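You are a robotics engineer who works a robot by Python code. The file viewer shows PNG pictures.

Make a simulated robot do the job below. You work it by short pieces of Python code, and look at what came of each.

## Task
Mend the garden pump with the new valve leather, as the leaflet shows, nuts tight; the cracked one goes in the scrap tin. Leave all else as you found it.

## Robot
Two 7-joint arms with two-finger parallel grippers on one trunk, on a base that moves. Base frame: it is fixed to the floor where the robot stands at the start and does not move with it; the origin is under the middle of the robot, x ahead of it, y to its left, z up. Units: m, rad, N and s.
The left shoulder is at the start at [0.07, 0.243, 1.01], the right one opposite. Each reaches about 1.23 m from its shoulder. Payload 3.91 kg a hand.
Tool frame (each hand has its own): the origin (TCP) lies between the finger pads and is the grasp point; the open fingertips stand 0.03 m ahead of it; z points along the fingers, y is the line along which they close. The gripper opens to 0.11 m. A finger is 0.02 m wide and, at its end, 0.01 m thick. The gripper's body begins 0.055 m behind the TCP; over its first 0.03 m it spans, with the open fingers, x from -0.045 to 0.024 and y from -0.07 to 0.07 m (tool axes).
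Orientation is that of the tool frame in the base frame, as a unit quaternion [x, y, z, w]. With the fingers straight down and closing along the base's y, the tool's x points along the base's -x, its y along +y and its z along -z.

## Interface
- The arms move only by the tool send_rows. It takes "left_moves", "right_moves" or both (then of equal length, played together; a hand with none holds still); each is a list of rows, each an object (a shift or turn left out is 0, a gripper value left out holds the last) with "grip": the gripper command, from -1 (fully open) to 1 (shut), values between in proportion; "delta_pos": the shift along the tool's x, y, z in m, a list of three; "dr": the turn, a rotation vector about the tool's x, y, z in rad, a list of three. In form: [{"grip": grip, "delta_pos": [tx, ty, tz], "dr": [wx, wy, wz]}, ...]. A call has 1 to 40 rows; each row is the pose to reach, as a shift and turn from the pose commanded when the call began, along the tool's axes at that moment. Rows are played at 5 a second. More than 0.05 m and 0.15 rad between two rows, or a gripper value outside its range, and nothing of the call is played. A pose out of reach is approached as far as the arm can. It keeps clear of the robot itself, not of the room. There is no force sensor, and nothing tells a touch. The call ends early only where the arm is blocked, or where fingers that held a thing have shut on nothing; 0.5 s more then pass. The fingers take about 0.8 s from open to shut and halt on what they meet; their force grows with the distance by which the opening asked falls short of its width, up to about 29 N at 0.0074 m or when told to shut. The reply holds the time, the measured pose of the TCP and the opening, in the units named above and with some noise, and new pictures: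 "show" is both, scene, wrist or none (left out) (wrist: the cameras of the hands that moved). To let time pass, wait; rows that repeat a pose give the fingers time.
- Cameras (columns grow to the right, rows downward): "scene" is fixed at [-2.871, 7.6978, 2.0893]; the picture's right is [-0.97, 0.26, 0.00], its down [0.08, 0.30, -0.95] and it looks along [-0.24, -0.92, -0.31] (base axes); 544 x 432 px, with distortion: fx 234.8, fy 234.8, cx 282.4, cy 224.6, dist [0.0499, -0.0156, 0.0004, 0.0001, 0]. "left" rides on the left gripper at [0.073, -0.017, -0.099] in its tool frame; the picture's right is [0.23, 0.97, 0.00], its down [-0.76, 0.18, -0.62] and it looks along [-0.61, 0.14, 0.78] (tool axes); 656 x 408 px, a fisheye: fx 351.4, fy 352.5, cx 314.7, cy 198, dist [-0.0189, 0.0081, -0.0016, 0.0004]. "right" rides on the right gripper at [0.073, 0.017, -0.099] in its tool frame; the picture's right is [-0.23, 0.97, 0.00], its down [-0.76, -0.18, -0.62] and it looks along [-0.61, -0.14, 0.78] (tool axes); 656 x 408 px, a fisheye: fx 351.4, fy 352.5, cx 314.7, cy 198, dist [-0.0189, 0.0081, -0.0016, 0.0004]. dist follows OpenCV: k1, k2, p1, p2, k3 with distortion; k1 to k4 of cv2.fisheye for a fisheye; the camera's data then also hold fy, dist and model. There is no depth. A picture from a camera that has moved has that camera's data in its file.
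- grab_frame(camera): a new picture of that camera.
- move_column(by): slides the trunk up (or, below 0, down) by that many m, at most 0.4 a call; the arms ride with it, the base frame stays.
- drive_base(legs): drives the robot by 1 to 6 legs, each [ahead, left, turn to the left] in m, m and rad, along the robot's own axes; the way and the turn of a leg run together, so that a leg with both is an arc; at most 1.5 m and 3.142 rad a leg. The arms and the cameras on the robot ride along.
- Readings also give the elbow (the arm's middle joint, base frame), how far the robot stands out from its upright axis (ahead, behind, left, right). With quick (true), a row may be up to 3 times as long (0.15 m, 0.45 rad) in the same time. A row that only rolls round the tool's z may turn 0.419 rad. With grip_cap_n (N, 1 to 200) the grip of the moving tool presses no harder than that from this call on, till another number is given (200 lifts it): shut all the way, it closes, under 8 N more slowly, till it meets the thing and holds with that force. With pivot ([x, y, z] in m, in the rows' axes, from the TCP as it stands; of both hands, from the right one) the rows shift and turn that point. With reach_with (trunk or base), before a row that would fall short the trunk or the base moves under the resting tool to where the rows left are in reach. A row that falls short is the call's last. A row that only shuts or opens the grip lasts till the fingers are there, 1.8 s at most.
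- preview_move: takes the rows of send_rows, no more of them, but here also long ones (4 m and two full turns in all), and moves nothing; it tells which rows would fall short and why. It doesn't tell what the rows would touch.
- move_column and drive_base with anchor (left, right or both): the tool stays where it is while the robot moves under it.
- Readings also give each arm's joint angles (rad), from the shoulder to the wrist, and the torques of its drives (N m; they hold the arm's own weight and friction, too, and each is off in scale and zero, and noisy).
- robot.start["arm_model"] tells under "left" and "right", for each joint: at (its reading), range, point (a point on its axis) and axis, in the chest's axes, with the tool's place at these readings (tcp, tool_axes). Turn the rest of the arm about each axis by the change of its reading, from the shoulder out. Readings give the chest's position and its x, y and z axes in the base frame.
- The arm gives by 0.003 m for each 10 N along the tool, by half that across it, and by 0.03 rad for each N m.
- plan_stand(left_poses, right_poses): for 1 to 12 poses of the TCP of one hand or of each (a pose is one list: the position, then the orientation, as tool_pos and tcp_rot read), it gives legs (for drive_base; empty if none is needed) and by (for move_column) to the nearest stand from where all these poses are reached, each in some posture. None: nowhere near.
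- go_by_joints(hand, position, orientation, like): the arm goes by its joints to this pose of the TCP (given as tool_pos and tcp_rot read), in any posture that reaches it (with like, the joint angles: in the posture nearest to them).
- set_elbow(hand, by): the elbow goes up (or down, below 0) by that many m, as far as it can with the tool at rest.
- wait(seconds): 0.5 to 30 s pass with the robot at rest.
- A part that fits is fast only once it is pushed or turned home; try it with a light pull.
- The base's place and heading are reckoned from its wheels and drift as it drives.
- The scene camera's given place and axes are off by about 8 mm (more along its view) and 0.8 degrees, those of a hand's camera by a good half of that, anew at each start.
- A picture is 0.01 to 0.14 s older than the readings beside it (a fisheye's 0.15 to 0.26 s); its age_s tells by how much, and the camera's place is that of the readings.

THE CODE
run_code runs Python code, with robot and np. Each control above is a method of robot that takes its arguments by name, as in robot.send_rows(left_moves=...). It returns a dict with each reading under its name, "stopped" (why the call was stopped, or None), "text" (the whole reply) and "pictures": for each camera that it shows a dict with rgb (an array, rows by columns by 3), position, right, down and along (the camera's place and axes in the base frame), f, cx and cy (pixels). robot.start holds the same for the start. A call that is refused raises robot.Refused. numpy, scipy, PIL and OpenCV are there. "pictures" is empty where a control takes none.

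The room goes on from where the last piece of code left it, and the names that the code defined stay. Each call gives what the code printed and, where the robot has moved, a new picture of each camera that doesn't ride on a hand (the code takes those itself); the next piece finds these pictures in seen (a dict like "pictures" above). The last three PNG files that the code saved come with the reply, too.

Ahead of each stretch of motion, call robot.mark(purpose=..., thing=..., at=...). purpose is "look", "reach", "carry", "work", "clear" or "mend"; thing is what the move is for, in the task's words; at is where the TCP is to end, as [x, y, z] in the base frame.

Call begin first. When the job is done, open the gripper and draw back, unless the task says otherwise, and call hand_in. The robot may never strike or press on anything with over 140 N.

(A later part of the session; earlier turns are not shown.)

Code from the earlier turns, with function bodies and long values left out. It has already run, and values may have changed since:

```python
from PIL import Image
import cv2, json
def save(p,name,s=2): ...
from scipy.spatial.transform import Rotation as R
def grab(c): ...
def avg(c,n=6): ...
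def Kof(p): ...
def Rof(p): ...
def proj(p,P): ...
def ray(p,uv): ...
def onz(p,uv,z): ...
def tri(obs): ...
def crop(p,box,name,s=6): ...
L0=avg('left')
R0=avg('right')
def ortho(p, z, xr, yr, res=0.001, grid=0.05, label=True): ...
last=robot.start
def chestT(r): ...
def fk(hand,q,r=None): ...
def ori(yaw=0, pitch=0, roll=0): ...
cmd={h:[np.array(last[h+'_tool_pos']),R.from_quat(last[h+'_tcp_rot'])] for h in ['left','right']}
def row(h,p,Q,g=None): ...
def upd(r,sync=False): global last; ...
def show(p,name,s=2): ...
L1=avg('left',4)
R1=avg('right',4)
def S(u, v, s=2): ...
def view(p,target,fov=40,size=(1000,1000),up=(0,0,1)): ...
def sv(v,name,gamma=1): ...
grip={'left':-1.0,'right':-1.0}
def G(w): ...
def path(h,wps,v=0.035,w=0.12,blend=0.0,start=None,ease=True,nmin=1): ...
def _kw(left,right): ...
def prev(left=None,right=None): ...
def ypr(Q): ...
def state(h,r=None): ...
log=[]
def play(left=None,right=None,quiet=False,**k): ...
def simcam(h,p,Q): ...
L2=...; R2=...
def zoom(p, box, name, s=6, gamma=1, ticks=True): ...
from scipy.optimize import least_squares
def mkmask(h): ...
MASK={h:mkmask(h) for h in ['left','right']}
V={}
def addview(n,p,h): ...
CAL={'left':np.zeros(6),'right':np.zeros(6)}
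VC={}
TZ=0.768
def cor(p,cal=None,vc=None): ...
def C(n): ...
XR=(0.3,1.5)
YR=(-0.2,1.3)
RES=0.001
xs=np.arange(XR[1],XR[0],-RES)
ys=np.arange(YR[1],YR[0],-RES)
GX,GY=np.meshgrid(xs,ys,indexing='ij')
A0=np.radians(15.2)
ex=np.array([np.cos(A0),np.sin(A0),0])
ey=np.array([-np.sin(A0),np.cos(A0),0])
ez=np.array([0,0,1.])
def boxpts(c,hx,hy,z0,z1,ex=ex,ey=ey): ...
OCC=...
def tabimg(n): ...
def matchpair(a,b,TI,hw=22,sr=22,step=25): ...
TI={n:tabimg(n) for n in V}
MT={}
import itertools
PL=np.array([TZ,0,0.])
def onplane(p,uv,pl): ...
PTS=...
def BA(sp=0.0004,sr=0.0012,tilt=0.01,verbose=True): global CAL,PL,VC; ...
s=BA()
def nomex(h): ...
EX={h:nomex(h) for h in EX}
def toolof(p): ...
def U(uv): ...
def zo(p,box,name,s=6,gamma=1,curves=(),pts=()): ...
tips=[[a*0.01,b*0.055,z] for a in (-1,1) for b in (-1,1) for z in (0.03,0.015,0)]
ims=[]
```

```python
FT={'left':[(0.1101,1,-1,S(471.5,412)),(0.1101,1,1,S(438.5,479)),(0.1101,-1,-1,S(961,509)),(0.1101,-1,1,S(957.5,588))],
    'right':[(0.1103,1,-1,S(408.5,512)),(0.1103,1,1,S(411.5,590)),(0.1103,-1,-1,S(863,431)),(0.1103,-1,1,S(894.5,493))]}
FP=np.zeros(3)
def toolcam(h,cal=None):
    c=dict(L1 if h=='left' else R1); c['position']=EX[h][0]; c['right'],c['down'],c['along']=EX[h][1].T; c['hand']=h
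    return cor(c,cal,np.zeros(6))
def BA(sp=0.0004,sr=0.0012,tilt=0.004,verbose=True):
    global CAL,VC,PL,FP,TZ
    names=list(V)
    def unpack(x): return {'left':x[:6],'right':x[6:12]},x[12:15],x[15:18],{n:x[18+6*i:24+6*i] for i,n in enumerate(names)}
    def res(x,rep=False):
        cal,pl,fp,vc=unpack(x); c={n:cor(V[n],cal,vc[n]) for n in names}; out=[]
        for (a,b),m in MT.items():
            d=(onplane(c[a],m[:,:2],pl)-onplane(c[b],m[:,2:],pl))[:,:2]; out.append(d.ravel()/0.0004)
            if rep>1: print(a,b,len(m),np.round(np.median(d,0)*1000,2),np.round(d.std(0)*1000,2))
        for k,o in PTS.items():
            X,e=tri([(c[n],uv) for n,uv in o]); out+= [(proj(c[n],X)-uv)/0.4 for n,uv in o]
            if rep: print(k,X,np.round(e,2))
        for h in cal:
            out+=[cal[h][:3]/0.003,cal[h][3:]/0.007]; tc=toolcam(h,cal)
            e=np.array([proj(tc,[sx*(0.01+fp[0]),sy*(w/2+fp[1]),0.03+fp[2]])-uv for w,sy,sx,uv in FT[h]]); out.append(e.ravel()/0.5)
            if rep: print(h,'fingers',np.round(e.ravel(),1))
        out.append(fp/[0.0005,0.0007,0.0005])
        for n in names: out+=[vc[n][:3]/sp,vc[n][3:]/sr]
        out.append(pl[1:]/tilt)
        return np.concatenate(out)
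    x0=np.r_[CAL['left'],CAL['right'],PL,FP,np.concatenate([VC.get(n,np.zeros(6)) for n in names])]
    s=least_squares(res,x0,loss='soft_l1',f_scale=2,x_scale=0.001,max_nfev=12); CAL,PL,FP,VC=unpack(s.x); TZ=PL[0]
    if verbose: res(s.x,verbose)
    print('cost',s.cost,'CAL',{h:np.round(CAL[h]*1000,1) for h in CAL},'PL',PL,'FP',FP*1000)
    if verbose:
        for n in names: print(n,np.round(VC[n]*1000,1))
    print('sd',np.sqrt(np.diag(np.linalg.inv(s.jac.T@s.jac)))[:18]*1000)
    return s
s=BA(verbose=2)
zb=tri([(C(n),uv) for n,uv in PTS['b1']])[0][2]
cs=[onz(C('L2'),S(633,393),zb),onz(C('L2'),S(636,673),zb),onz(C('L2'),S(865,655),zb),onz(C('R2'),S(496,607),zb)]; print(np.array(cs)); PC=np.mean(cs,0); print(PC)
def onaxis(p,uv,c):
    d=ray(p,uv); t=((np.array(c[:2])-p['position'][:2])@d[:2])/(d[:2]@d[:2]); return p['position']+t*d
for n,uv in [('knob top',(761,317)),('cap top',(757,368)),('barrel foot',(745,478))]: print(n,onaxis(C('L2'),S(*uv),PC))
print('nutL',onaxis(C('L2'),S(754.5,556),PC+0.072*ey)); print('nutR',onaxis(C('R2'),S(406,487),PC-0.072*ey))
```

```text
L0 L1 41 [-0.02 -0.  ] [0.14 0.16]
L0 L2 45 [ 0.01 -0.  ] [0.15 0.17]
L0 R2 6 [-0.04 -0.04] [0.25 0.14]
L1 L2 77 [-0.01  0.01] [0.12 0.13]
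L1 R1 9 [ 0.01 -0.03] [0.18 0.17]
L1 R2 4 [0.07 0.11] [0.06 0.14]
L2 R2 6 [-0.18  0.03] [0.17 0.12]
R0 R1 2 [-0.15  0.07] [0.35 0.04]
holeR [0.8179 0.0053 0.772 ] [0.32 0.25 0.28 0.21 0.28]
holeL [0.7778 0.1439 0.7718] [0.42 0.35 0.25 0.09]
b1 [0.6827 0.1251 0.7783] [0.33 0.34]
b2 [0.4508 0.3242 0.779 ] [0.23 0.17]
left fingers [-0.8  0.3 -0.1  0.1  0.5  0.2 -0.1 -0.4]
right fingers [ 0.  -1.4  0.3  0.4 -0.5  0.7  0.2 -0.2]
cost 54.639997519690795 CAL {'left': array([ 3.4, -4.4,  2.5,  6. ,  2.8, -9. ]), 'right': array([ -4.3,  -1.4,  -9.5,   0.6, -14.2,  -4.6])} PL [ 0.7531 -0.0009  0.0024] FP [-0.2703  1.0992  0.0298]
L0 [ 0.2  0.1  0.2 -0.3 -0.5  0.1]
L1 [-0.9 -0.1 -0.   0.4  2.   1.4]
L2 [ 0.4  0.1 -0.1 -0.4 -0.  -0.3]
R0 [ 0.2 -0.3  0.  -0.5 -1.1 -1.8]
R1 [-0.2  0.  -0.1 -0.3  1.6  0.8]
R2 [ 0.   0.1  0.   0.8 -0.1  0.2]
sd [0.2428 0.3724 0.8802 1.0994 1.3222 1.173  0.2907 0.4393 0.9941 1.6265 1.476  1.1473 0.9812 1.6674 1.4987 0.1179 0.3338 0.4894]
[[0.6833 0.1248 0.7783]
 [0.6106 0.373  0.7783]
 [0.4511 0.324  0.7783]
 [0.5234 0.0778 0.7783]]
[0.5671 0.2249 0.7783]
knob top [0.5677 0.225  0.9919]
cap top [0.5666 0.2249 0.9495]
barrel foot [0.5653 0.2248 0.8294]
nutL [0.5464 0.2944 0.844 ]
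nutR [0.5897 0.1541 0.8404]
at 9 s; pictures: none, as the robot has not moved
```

```python
A0=np.radians(16.3); ex=np.array([np.cos(A0),np.sin(A0),0]); ey=np.array([-np.sin(A0),np.cos(A0),0])
PC=np.array([0.5671,0.2249,0])
pr=path('right',[(PC-0.075*ex-0.03*ey+1.07*ez,ori(16.3),G(0.075))],blend=1)
pl=path('left',[([0.485,0.41,0.98],ori(-58,28),G(0.11))],blend=1,nmin=len(pr))
r=prev(pl,pr)
if 'short' not in r['text']:
    robot.mark(purpose='reach',thing='plunger of the garden pump',at=[float(v) for v in pr[-1][0]])
    r=play(pl,pr,show='wrist')
    for h in ['left','right']:
        p=dict(r['pictures'][h]);p['hand']=h; print(toolof(p)[0],ypr(toolof(p)[1]))
    addview('L3',avg('left',3),'left');addview('R3',avg('right',3),'right'); show(V['L3'],'a.png'); show(V['R3'],'b.png')
    for n in ['L3','R3']: print(toolof(V[n])[0],ypr(toolof(V[n])[1]))
    a=grab('left')['rgb'].astype(float);b=grab('left')['rgb']; print(np.abs(a-b).mean())
```

```text
every row is in reach
left t 12.6 pos [0.4822 0.4086 0.9825] err mm [-2.8 -1.4  2.5] ypr [-58.3  27.8   0.3] roterr deg [ 0.28 -0.1  -0.14] w 0.1101
   q [0.897, 1.662, -1.311, 2.424, 1.388, -0.784, -0.26] tq [8.84, 35.67, 17.6, 3.84, -0.25, 0.29, -0.1] elbow [0.0646, 0.7848, 1.327] chest z 1.3113
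right t 12.6 pos [0.5005 0.173  1.0705] err mm [-3.  -2.1  0.5] ypr [16.1  0.   0.3] roterr deg [ 0.34  0.05 -0.2 ] w 0.0758
   q [1.354, 0.229, -1.468, 2.128, -1.745, 1.712, -1.55] tq [44.35, -1.29, 19.62, 3.42, -0.27, 0.52, -0.17] elbow [0.5973, -0.3277, 1.2005] chest z 1.3113
EXTRA ["left joints allow a turn about the tool's z of: [2.618, -3.316]", "right joints allow a turn about the tool's z of: [4.538, -1.396]"]
[0.4824 0.4075 0.981 ] [-58.3758  27.7758   0.3025]
[0.5028 0.1735 1.0693] [16.2228 -0.0246  0.2704]
[0.4824 0.4075 0.981 ] [-58.3758  27.7758   0.3025]
[0.5028 0.1735 1.0693] [16.2228 -0.0246  0.2704]
13.473906025824965
at 13 s; pictures: scene, a.png, b.png
```

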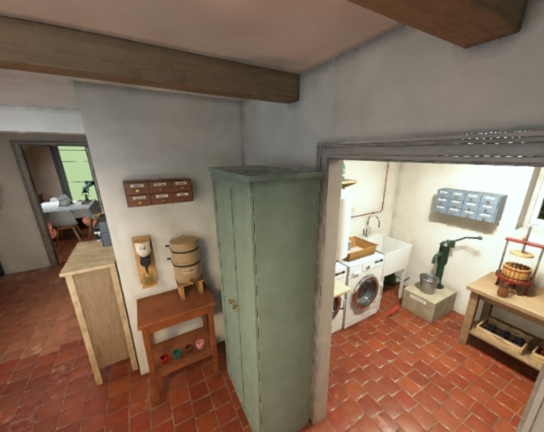

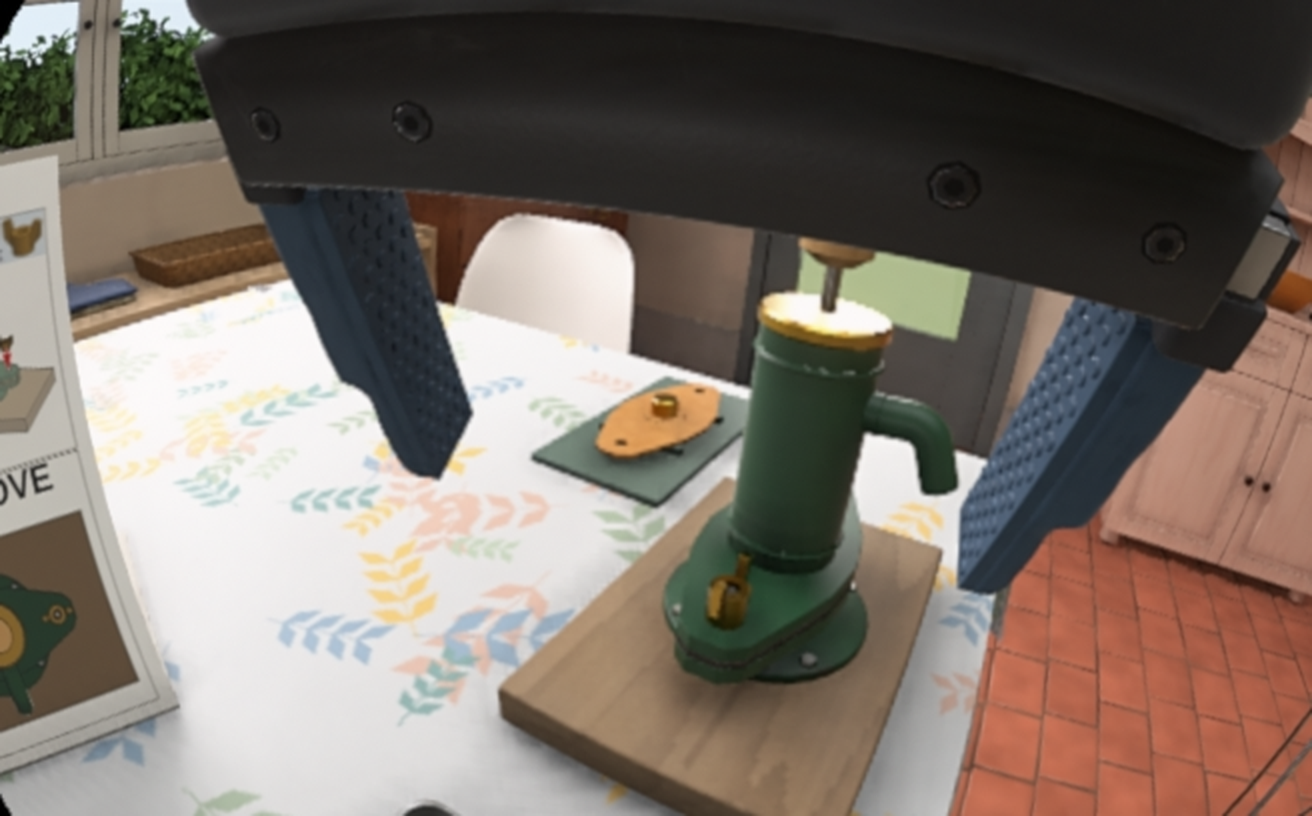

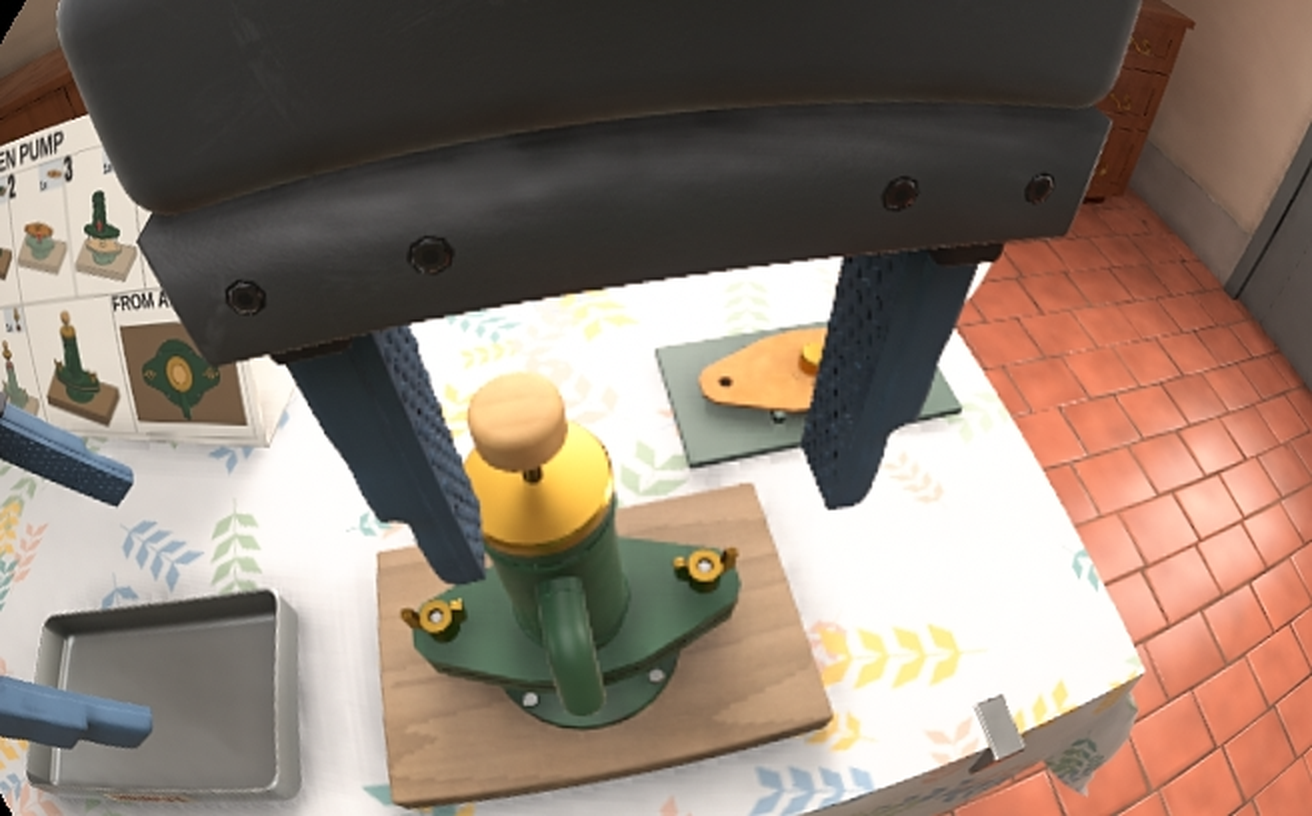

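```python
addview('L3',avg('left',10),'left');addview('R3',avg('right',10),'right')
a=np.hstack([zoom(V['R3'],(390,570,490,670),None,12,0.7),zoom(V['R3'],(660,520,760,620),None,12,0.7)])
b=np.hstack([zoom(V['L3'],(680,540,780,640),None,12,0.6),zoom(V['L2'],(704,510,804,610),None,12,0.7)])
sv(np.vstack([a,b]),'a.png')
zoom(V['L3'],(640,220,980,700),'b.png',6,0.65)
zoom(V['R3'],(360,340,900,816),'c.png',5,0.8)
def rematch(new):
    for n in new: TI[n]=tabimg(n)
    for a,b in itertools.combinations([n for n in V if n in TI],2):
        if a in new or b in new:
            m=matchpair(a,b,TI,sr=8,step=30)
            if len(m)>1: 
                MT[a,b]=m[:: max(1,len(m)//25)]; d=(onz(C(b),m[:,2:],TZ)-onz(C(a),m[:,:2],TZ))[:,:2]*1000; print(a,b,len(m),np.median(d,0),d.std(0))
rematch(list(V))
```

```text
L0 L1 34 [-0.0042  0.0141] [0.0866 0.0766]
L0 L2 35 [ 0.0066 -0.0637] [0.0901 0.0813]
L0 R2 5 [ 0.2038 -0.0588] [0.111  0.2031]
L0 L3 25 [-0.1326  0.2628] [0.1647 0.2032]
L0 R3 2 [-0.3723  0.6275] [0.2751 0.2884]
L1 L2 55 [ 0.0022 -0.0309] [0.1075 0.1376]
L1 R2 5 [0.1798 0.0313] [0.098  0.1838]
L1 L3 37 [-0.2464  0.273 ] [0.3175 0.2017]
L2 R2 5 [0.1907 0.0375] [0.0835 0.1101]
L2 L3 43 [-0.2138  0.3528] [0.2563 0.2247]
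R2 L3 2 [-0.2923  0.4255] [0.0938 0.1355]
R2 R3 3 [1.176  0.3162] [0.0455 0.0839]
at 13 s; pictures: a.png, b.png, c.png
```

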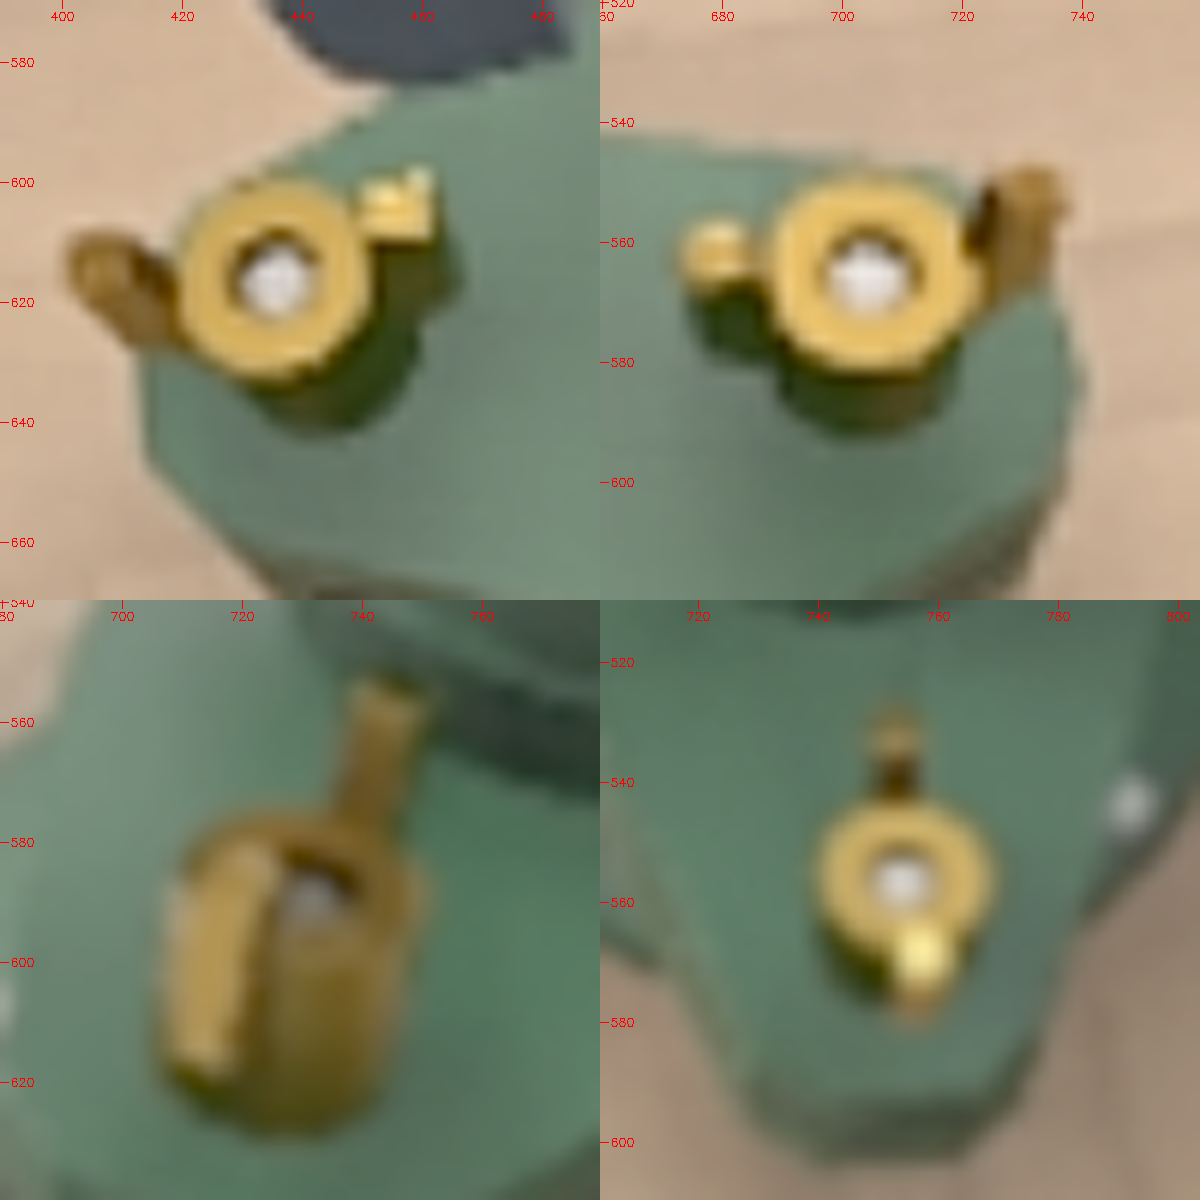

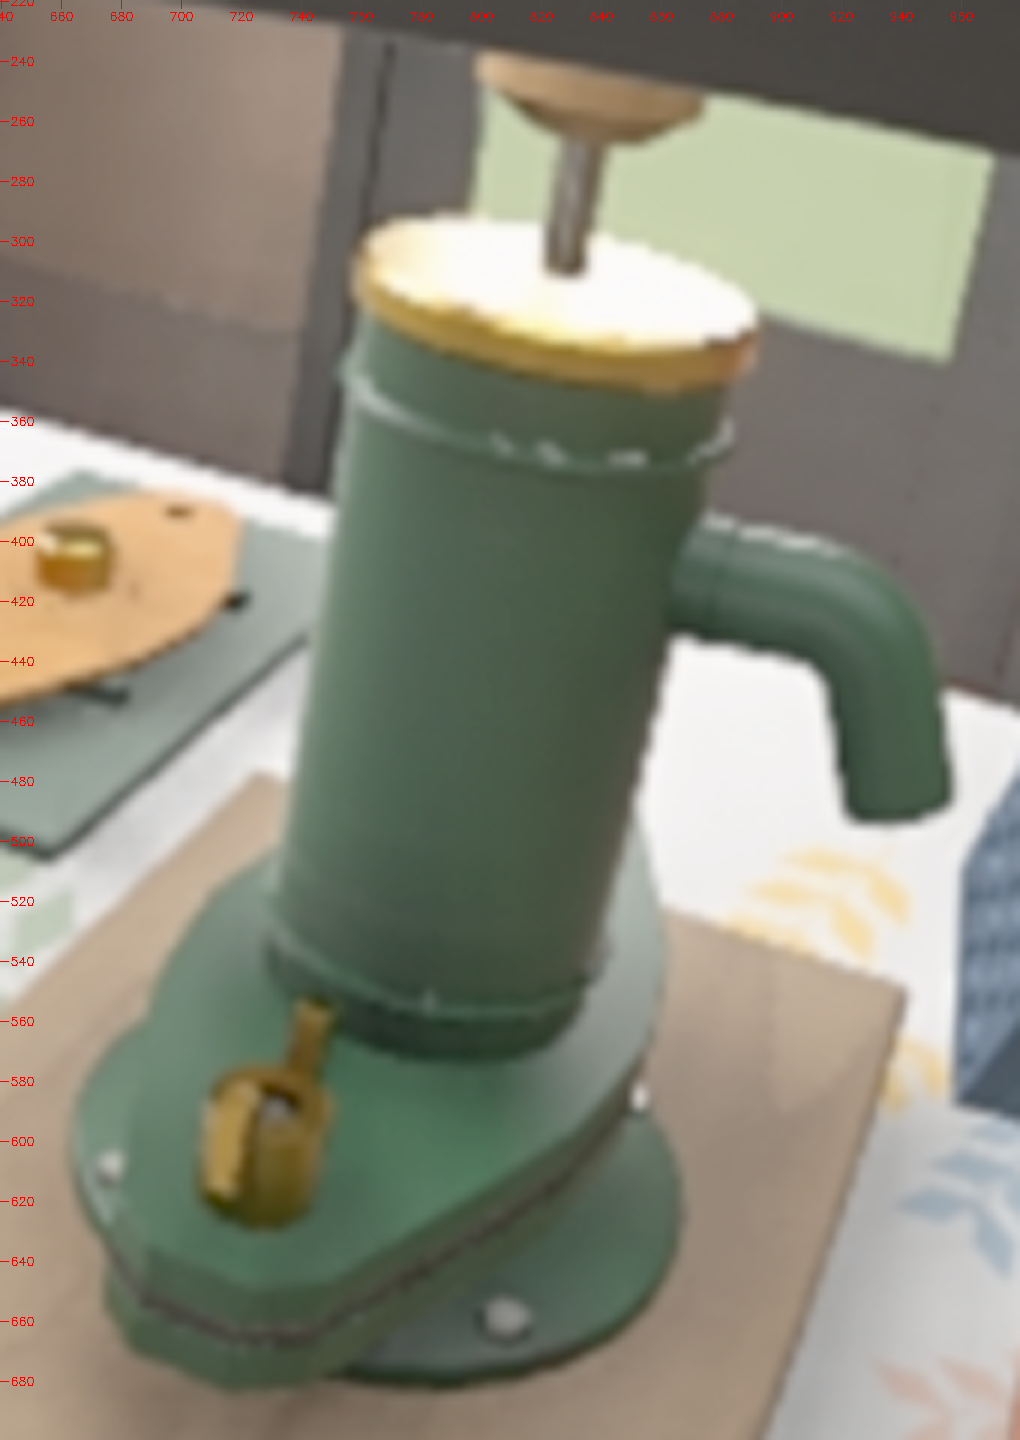

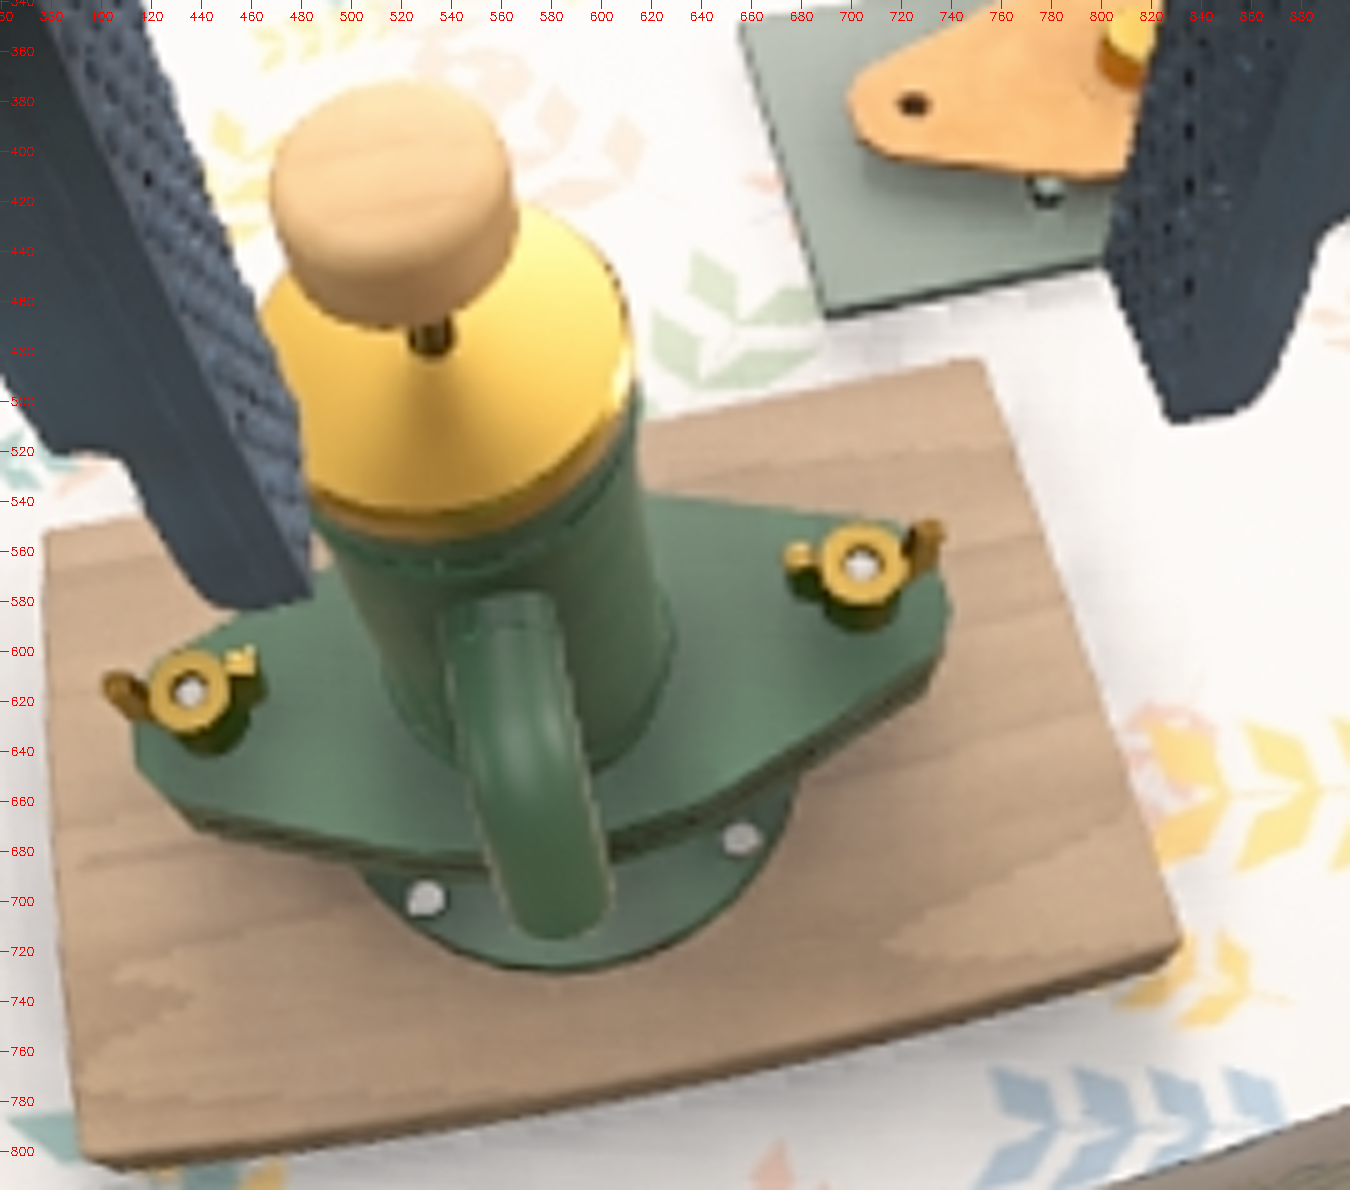

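```python
PTS['holeL']+=[('R3',S(725,381))]; PTS['holeR']+=[('L3',S(699,390))]
PTS['b1']+=[('R3',S(752,483)),('L3',S(726,477))]; PTS['b2']+=[('R3',S(392,802))]
PTS['b3']=[('R3',S(377,553)),('L2',S(636,673))]; PTS['b4']=[('R3',S(833,716)),('R2',S(496,607)),('L3',S(942,549))]
PTS['nutL']=[('R3',S(435.3,616)),('L2',S(754.4,555.8)),('L3',S(730.5,588))]
PTS['wLin']=[('R3',S(455,603.5)),('L2',S(752.8,532.5)),('L3',S(744.3,557))]
PTS['wLout']=[('R3',S(406.5,614)),('L2',S(757,568)),('L3',S(721,583.5))]
PTS['bolt']=[('R3',S(530,699)),('L2',S(792,544)),('L3',S(808,658.5))]
FT['right']+=[(0.0758,1,-1,S(478,501)),(0.0758,1,1,S(484.5,578)),(0.0758,-1,-1,S(801,443)),(0.0758,-1,1,S(827,509))]
s=BA()
def circ(c,z,r,n=60): t=np.linspace(0,2*np.pi,n); return np.stack([c[0]+r*np.cos(t),c[1]+r*np.sin(t),np.full(n,z)],-1)
def PT(k): return tri([(C(n),uv) for n,uv in PTS[k]])[0]
NL=PT('nutL'); NR=onz(C('R3'),S(704.3,565.3),NL[2]); print('NL',NL,'NR',NR,(NL+NR)/2,np.linalg.norm(NL-NR),np.degrees(np.arctan2(NR[0]-NL[0],NL[1]-NR[1])))
zw=(PT('wLin')[2]+PT('wLout')[2])/2
for a,b in [((455,603.5),(406.5,614)),((731.5,553),(679,561.5))]:
    d=onz(C('R3'),S(*b),zw)-onz(C('R3'),S(*a),zw); print('wing',np.linalg.norm(d),np.degrees(np.arctan2(-d[0],d[1])))
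print('rod foot',tri([(C('R3'),S(533,476)),(C('L3'),S(827.5,309)),(C('L2'),S(757.5,366))]))
PC=(NL+NR)/2*[1,1,0]
cv=[circ(PC,0.9495,0.029),circ(PC,0.944,0.029),circ(PC,0.992,0.015),circ(PC,0.975,0.015),circ(PC,0.827,0.026),circ(NL,NL[2],0.009),circ(NL,0.827,0.009)]
zo(C('L3'),(640,220,980,700),'b.png',5,0.65,cv); zo(C('R3'),(360,340,800,740),'c.png',5,0.8,cv);
```

```text
holeR [0.8174 0.0055 0.772 ] [0.36 0.31 0.32 0.09 0.29 0.27]
holeL [0.7774 0.1439 0.7718] [0.44 0.28 0.36 0.16 0.46]
b1 [0.682  0.1251 0.7784] [0.36 0.28 0.13 0.16]
b2 [0.4502 0.3254 0.7794] [0.55 0.24 0.84]
b3 [0.6102 0.3733 0.7781] [0.02 0.02]
b4 [0.5225 0.0782 0.7784] [0.27 0.31 0.14]
nutL [0.5458 0.2949 0.8444] [0.15 0.16 0.08]
wLin [0.5503 0.2824 0.8529] [0.3  0.08 0.32]
wLout [0.5421 0.3075 0.8542] [0.96 0.65 1.12]
bolt [0.5209 0.2507 0.791 ] [0.36 0.54 0.63]
left fingers [-0.8  0.2 -0.1  0.   0.5  0.4 -0.  -0.3]
right fingers [ 0.2 -1.5  0.4  0.2 -0.4  0.8  0.2 -0.1  0.  -0.9 -0.3  0.2  0.4  0.4 -0.4  0. ]
cost 78.02356228769115 CAL {'left': array([ 3.4, -4.4,  2.5,  6.5,  2.8, -8.1]), 'right': array([ -4.4,  -1.2,  -9.4,   2.7, -14.1,  -3.7])} PL [ 0.753  -0.0013  0.0014] FP [-0.2533  1.1323  0.1544]
L0 [ 0.1  0.2  0.4 -0.   0.1  0.2]
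L1 [-1.1 -0.1  0.1  0.5  1.7  1.4]
L2 [ 0.1  0.3  0.  -0.6  0.5 -0.3]
R0 [ 0.1 -0.3 -0.  -0.6 -0.8 -1.5]
R1 [-0.1  0.1 -0.2 -0.9  1.3  0.8]
R2 [ 0.2  0.1  0.1  1.4 -0.5  0.4]
L3 [ 0.2 -0.2 -0.5  0.1 -0.3 -0.3]
R3 [ 0.  -0.  -0.1  0.7  0.5 -1.6]
sd [0.2175 0.3448 0.6515 0.9978 1.1315 0.9543 0.238  0.3845 0.8034 1.3735 1.289  0.9471 0.6133 1.2841 1.2042 0.0979 0.2418 0.4768]
NL [0.5458 0.2949 0.8444] NR [0.5859 0.1569 0.8444] [0.5659 0.2259 0.8444] 0.1436995061815462 16.198748000468292
wing 0.02674677366233428 19.60656990890942
wing 0.02736529920002906 12.830973311489297
rod foot (array([0.5659, 0.2261, 0.9524]), [0.149525618310164, 0.009793166684961874, 0.09568020523571232])
at 13 s; pictures: b.png, c.png
```

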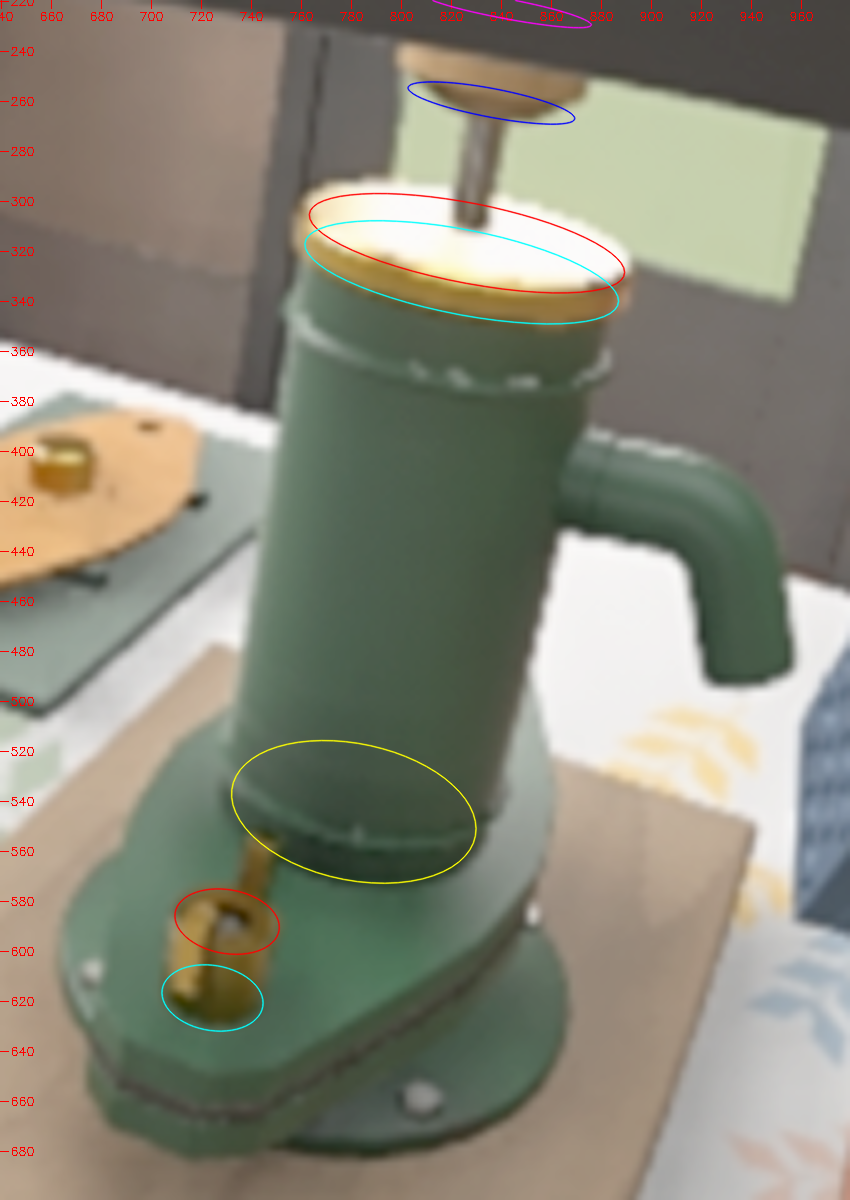

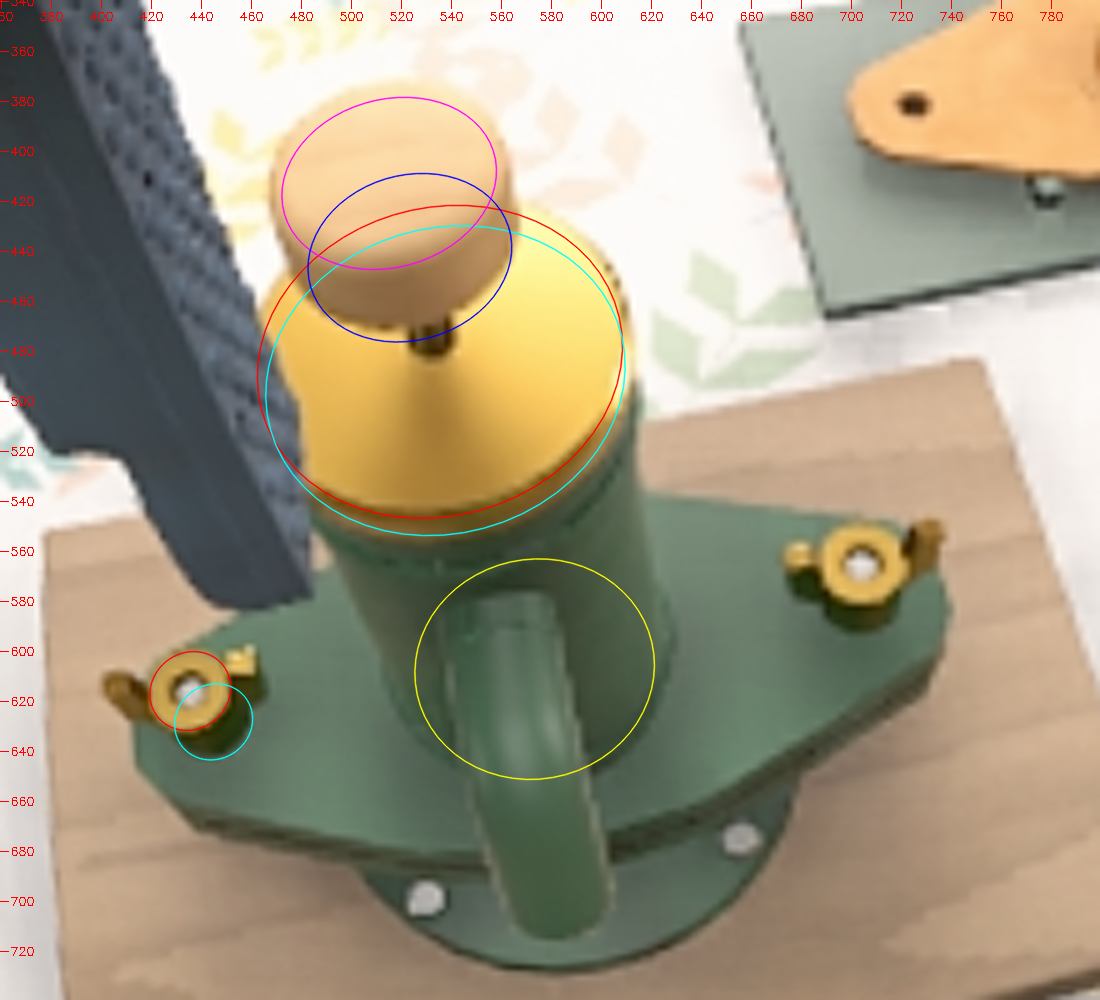

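```python
A0=np.radians(16.2); ex=np.array([np.cos(A0),np.sin(A0),0]); ey=np.array([-np.sin(A0),np.cos(A0),0])
def real(h):
    p=dict(grab(h)); p['hand']=h; return toolof(p)
def sync(h): 
    p,Q=real(h); cmd[h]=[p,Q]
def rep(h):
    p,Q=real(h); print(h,'real',p,'err mm',np.round((p-cmd[h][0])*1000,1),'ypr',np.round(ypr(Q),2),'roterr',np.round(np.degrees((Q*cmd[h][1].inv()).as_rotvec()),2),'w',last[h+'_width'],'t',last['t'])
    print('   q',last[h+'_joint angles'],'tq',last[h+'_joint torques'],'elbow',last[h+'_elbow'])
def play(left=None,right=None,quiet=False,**k):
    r=robot.send_rows(**_kw(left,right),**k); upd(r); log.append(r)
    for h,l in (('left',left),('right',right)):
        if l:
            cmd[h]=[np.array(l[-1][0]),l[-1][1]]; grip[h]=l[-1][2]
            if not quiet: rep(h)
    extra=[x for x in r['text'].split('\n') if x.split(':')[0] not in robot.start and 'allow a turn' not in x]
    if extra: print('EXTRA',extra)
    return r
def mark(pu,th,at): robot.mark(purpose=pu,thing=th,at=[float(v) for v in at])
W={}
def snap(n,k=6):
    h='left' if n[0]=='L' else 'right'; p=avg(h,k); p['hand']=h; p['name']=n; p['w']=last[h+'_width']; W[n]=p; return cor(p)
def C(n): return cor(V[n] if n in V else W[n])
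sync('left');sync('right')
pr=path('right',[(PC+1.045*ez,ori(16.2),G(0.065)),(PC+0.998*ez,None,G(0.055),0.02)],v=0.03,blend=0.8)
mark('reach','plunger of the garden pump',pr[-1][0]); play(right=pr)
a=snap('R4');b=snap('L4')
cv=[circ(PC,0.9505,0.0305),circ(PC,0.993,0.0165),circ(NL,NL[2],0.009),circ(NR,NL[2],0.009)]
zo(a,(300,250,1000,816),'a.png',3,0.8,cv); zo(b,(560,200,1060,700),'b.png',3,0.7,cv);
```

```text
right real [0.5664 0.2279 0.996 ] err mm [ 0.5  1.9 -2. ] ypr [16.36 -0.1  -0.21] roterr [-0.23  0.04  0.16] w 0.0545 t 14.6
   q [1.314, 0.154, -1.545, 1.906, -1.834, 1.63, -1.688] tq [46.82, -3.29, 19.38, 4.39, -0.18, 0.48, -0.35] elbow [0.5936, -0.2899, 1.1724]
at 15 s; pictures: scene, a.png, b.png
```

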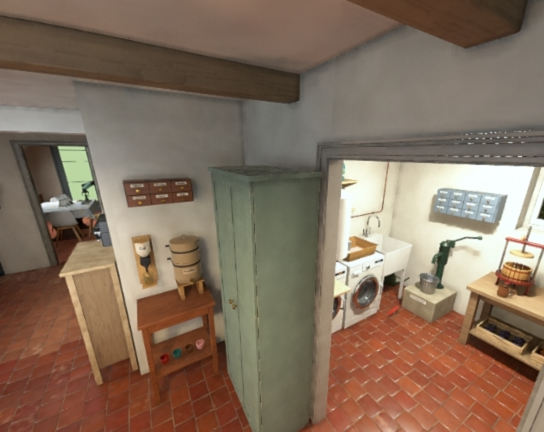

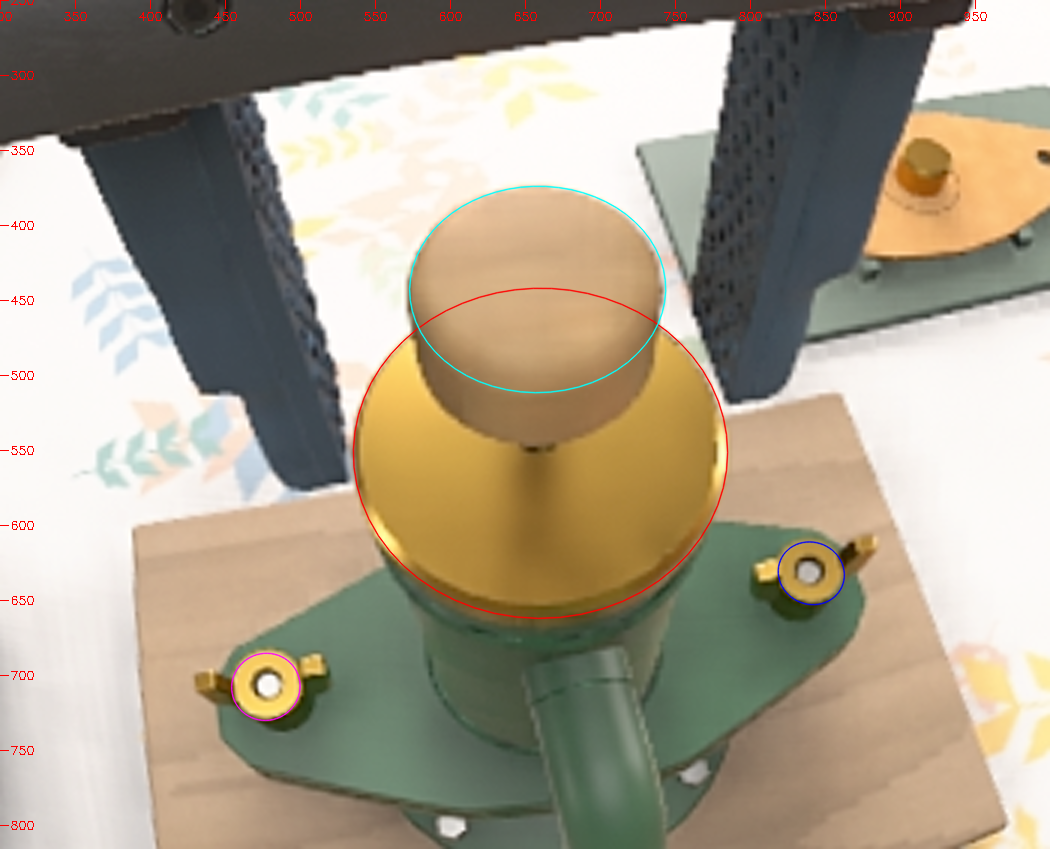

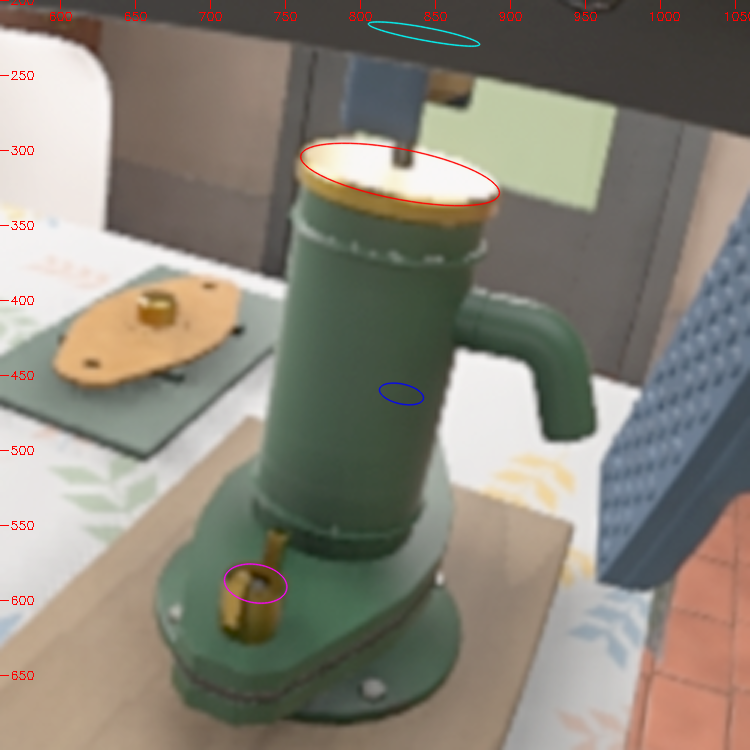

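```python
def hold(h,g,dp=(0,0,0)): return [(cmd[h][0]+np.array(dp),cmd[h][1],g)]
mark('work','plunger of the garden pump',cmd['right'][0]+0.02*ez)
play(right=hold('right',1,(0,-0.001,0)))
PLG=real('right'); PLGcmd=list(cmd['right']); snap('R5')
p0=cmd['right'][0]; play(right=[(p0+d*ez,cmd['right'][1],1) for d in (0.003,0.008,0.014,0.02)])
a=snap('R6');b=snap('L6')
zo(a,(300,250,1000,816),'a.png',3,0.8,cv); zo(b,(480,200,1060,816),'b.png',3,0.7,cv);
```

```text
right real [0.5663 0.227  0.9976] err mm [ 0.4  2.  -0.4] ypr [16.3  -0.28 -0.1 ] roterr [-0.17  0.24  0.11] w 0.0332 t 15.5
   q [1.316, 0.155, -1.545, 1.904, -1.831, 1.632, -1.689] tq [46.48, -2.3, 19.81, 4.43, 0.16, 0.45, -0.23] elbow [0.5936, -0.2899, 1.1724]
right real [0.5663 0.2267 1.0186] err mm [0.4 1.8 0.6] ypr [16.39 -0.31 -0.19] roterr [-0.27  0.24  0.19] w 0.0332 t 16.6
   q [1.326, 0.154, -1.515, 1.915, -1.81, 1.66, -1.684] tq [47.24, -1.48, 20.63, 3.97, 0.03, 0.18, -0.26] elbow [0.5959, -0.2906, 1.1798]
at 17 s; pictures: scene, a.png, b.png
```

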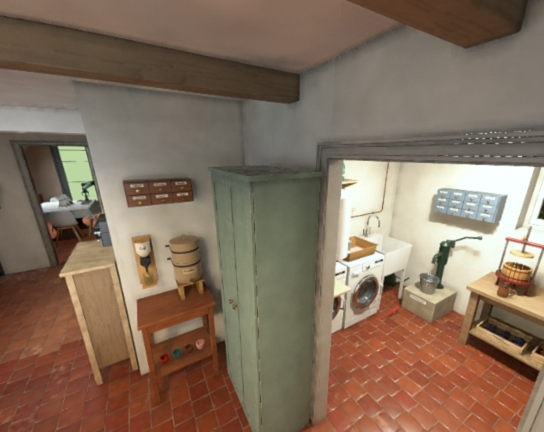

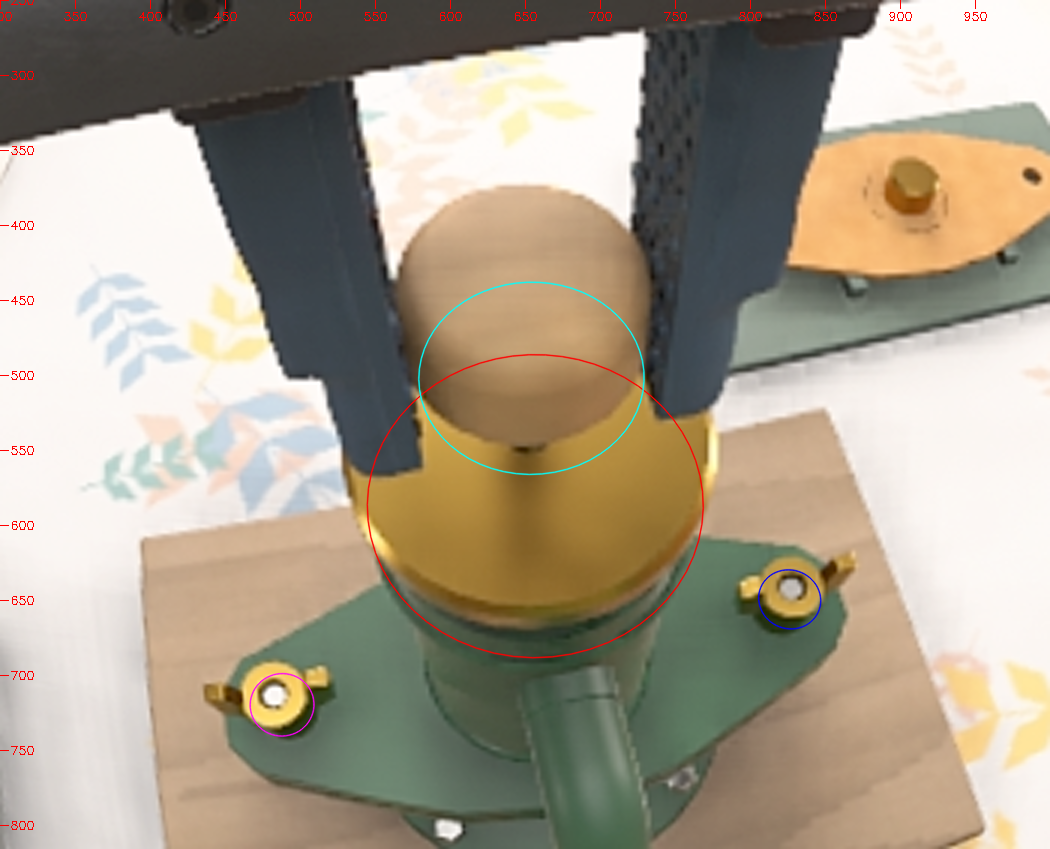

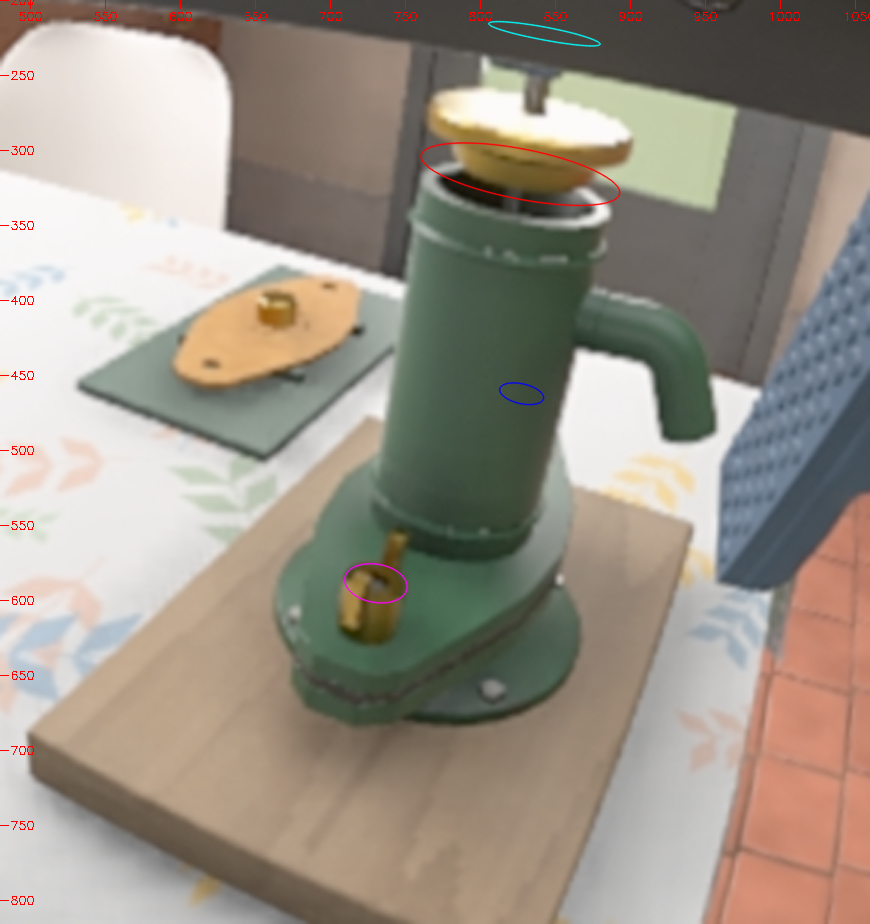

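```python
a=snap('R6'); print(a['age_s']); rep('right')
zo(a,(300,250,1000,816),'a.png',3,0.8,cv)
def sim(h,p,Q):
    c=simcam(h,p,Q); c['hand']=h; c['name']='sim'; return cor(c)
pts=np.array([NL,NR,PC+0.944*ez,PC+0.875*ez-0.065*ex])
for p,o in [([0.44,-0.02,0.96],(18,18,12)),([0.44,0.0,0.95],(15,22,15)),([0.42,0.0,0.94],(15,28,15))]:
    c=sim('right',p,ori(*o)); print(p,o,'cam',c['position'],'tip',np.array(p)+ori(*o).apply([0,0,0.15])); print(U(proj(c,pts)).round())
    prev(right=path('right',[(cmd['right'][0]+0.115*ez,None),(p,ori(*o))]))
```

```text
0.256
right real [0.5663 0.2267 1.0186] err mm [0.4 1.8 0.6] ypr [16.39 -0.31 -0.19] roterr [-0.27  0.24  0.19] w 0.0332 t 16.6
   q [1.326, 0.154, -1.515, 1.915, -1.81, 1.66, -1.684] tq [47.24, -1.48, 20.63, 3.97, 0.03, 0.18, -0.26] elbow [0.5959, -0.2906, 1.1798]
[0.44, -0.02, 0.96] (18, 18, 12) cam [ 0.3381 -0.0613  1.0358] tip [0.4735 0.0237 0.8205]
[[246. 522.]
 [444. 460.]
 [245. 349.]
 [274. 534.]]
every row is in reach
[0.44, 0.0, 0.95] (15, 22, 15) cam [ 0.3329 -0.0425  1.0174] tip [0.4824 0.0515 0.8157]
[[271. 559.]
 [478. 482.]
 [267. 372.]
 [302. 562.]]
every row is in reach
[0.42, 0.0, 0.94] (15, 28, 15) cam [ 0.3066 -0.0441  0.9951] tip [0.4757 0.0551 0.8121]
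[[291. 560.]
 [497. 486.]
 [298. 370.]
 [322. 548.]]
right hand would fall short: row 13 (row 13: joint 4 at its end (1 is at the shoulder); short by 0.015 m and 0.017 rad; the last pose is in reach with the trunk moved by 0.05 m; with reach_with the robot looks for a place from which the rows are in reach)
at 17 s; pictures: scene, a.png
```

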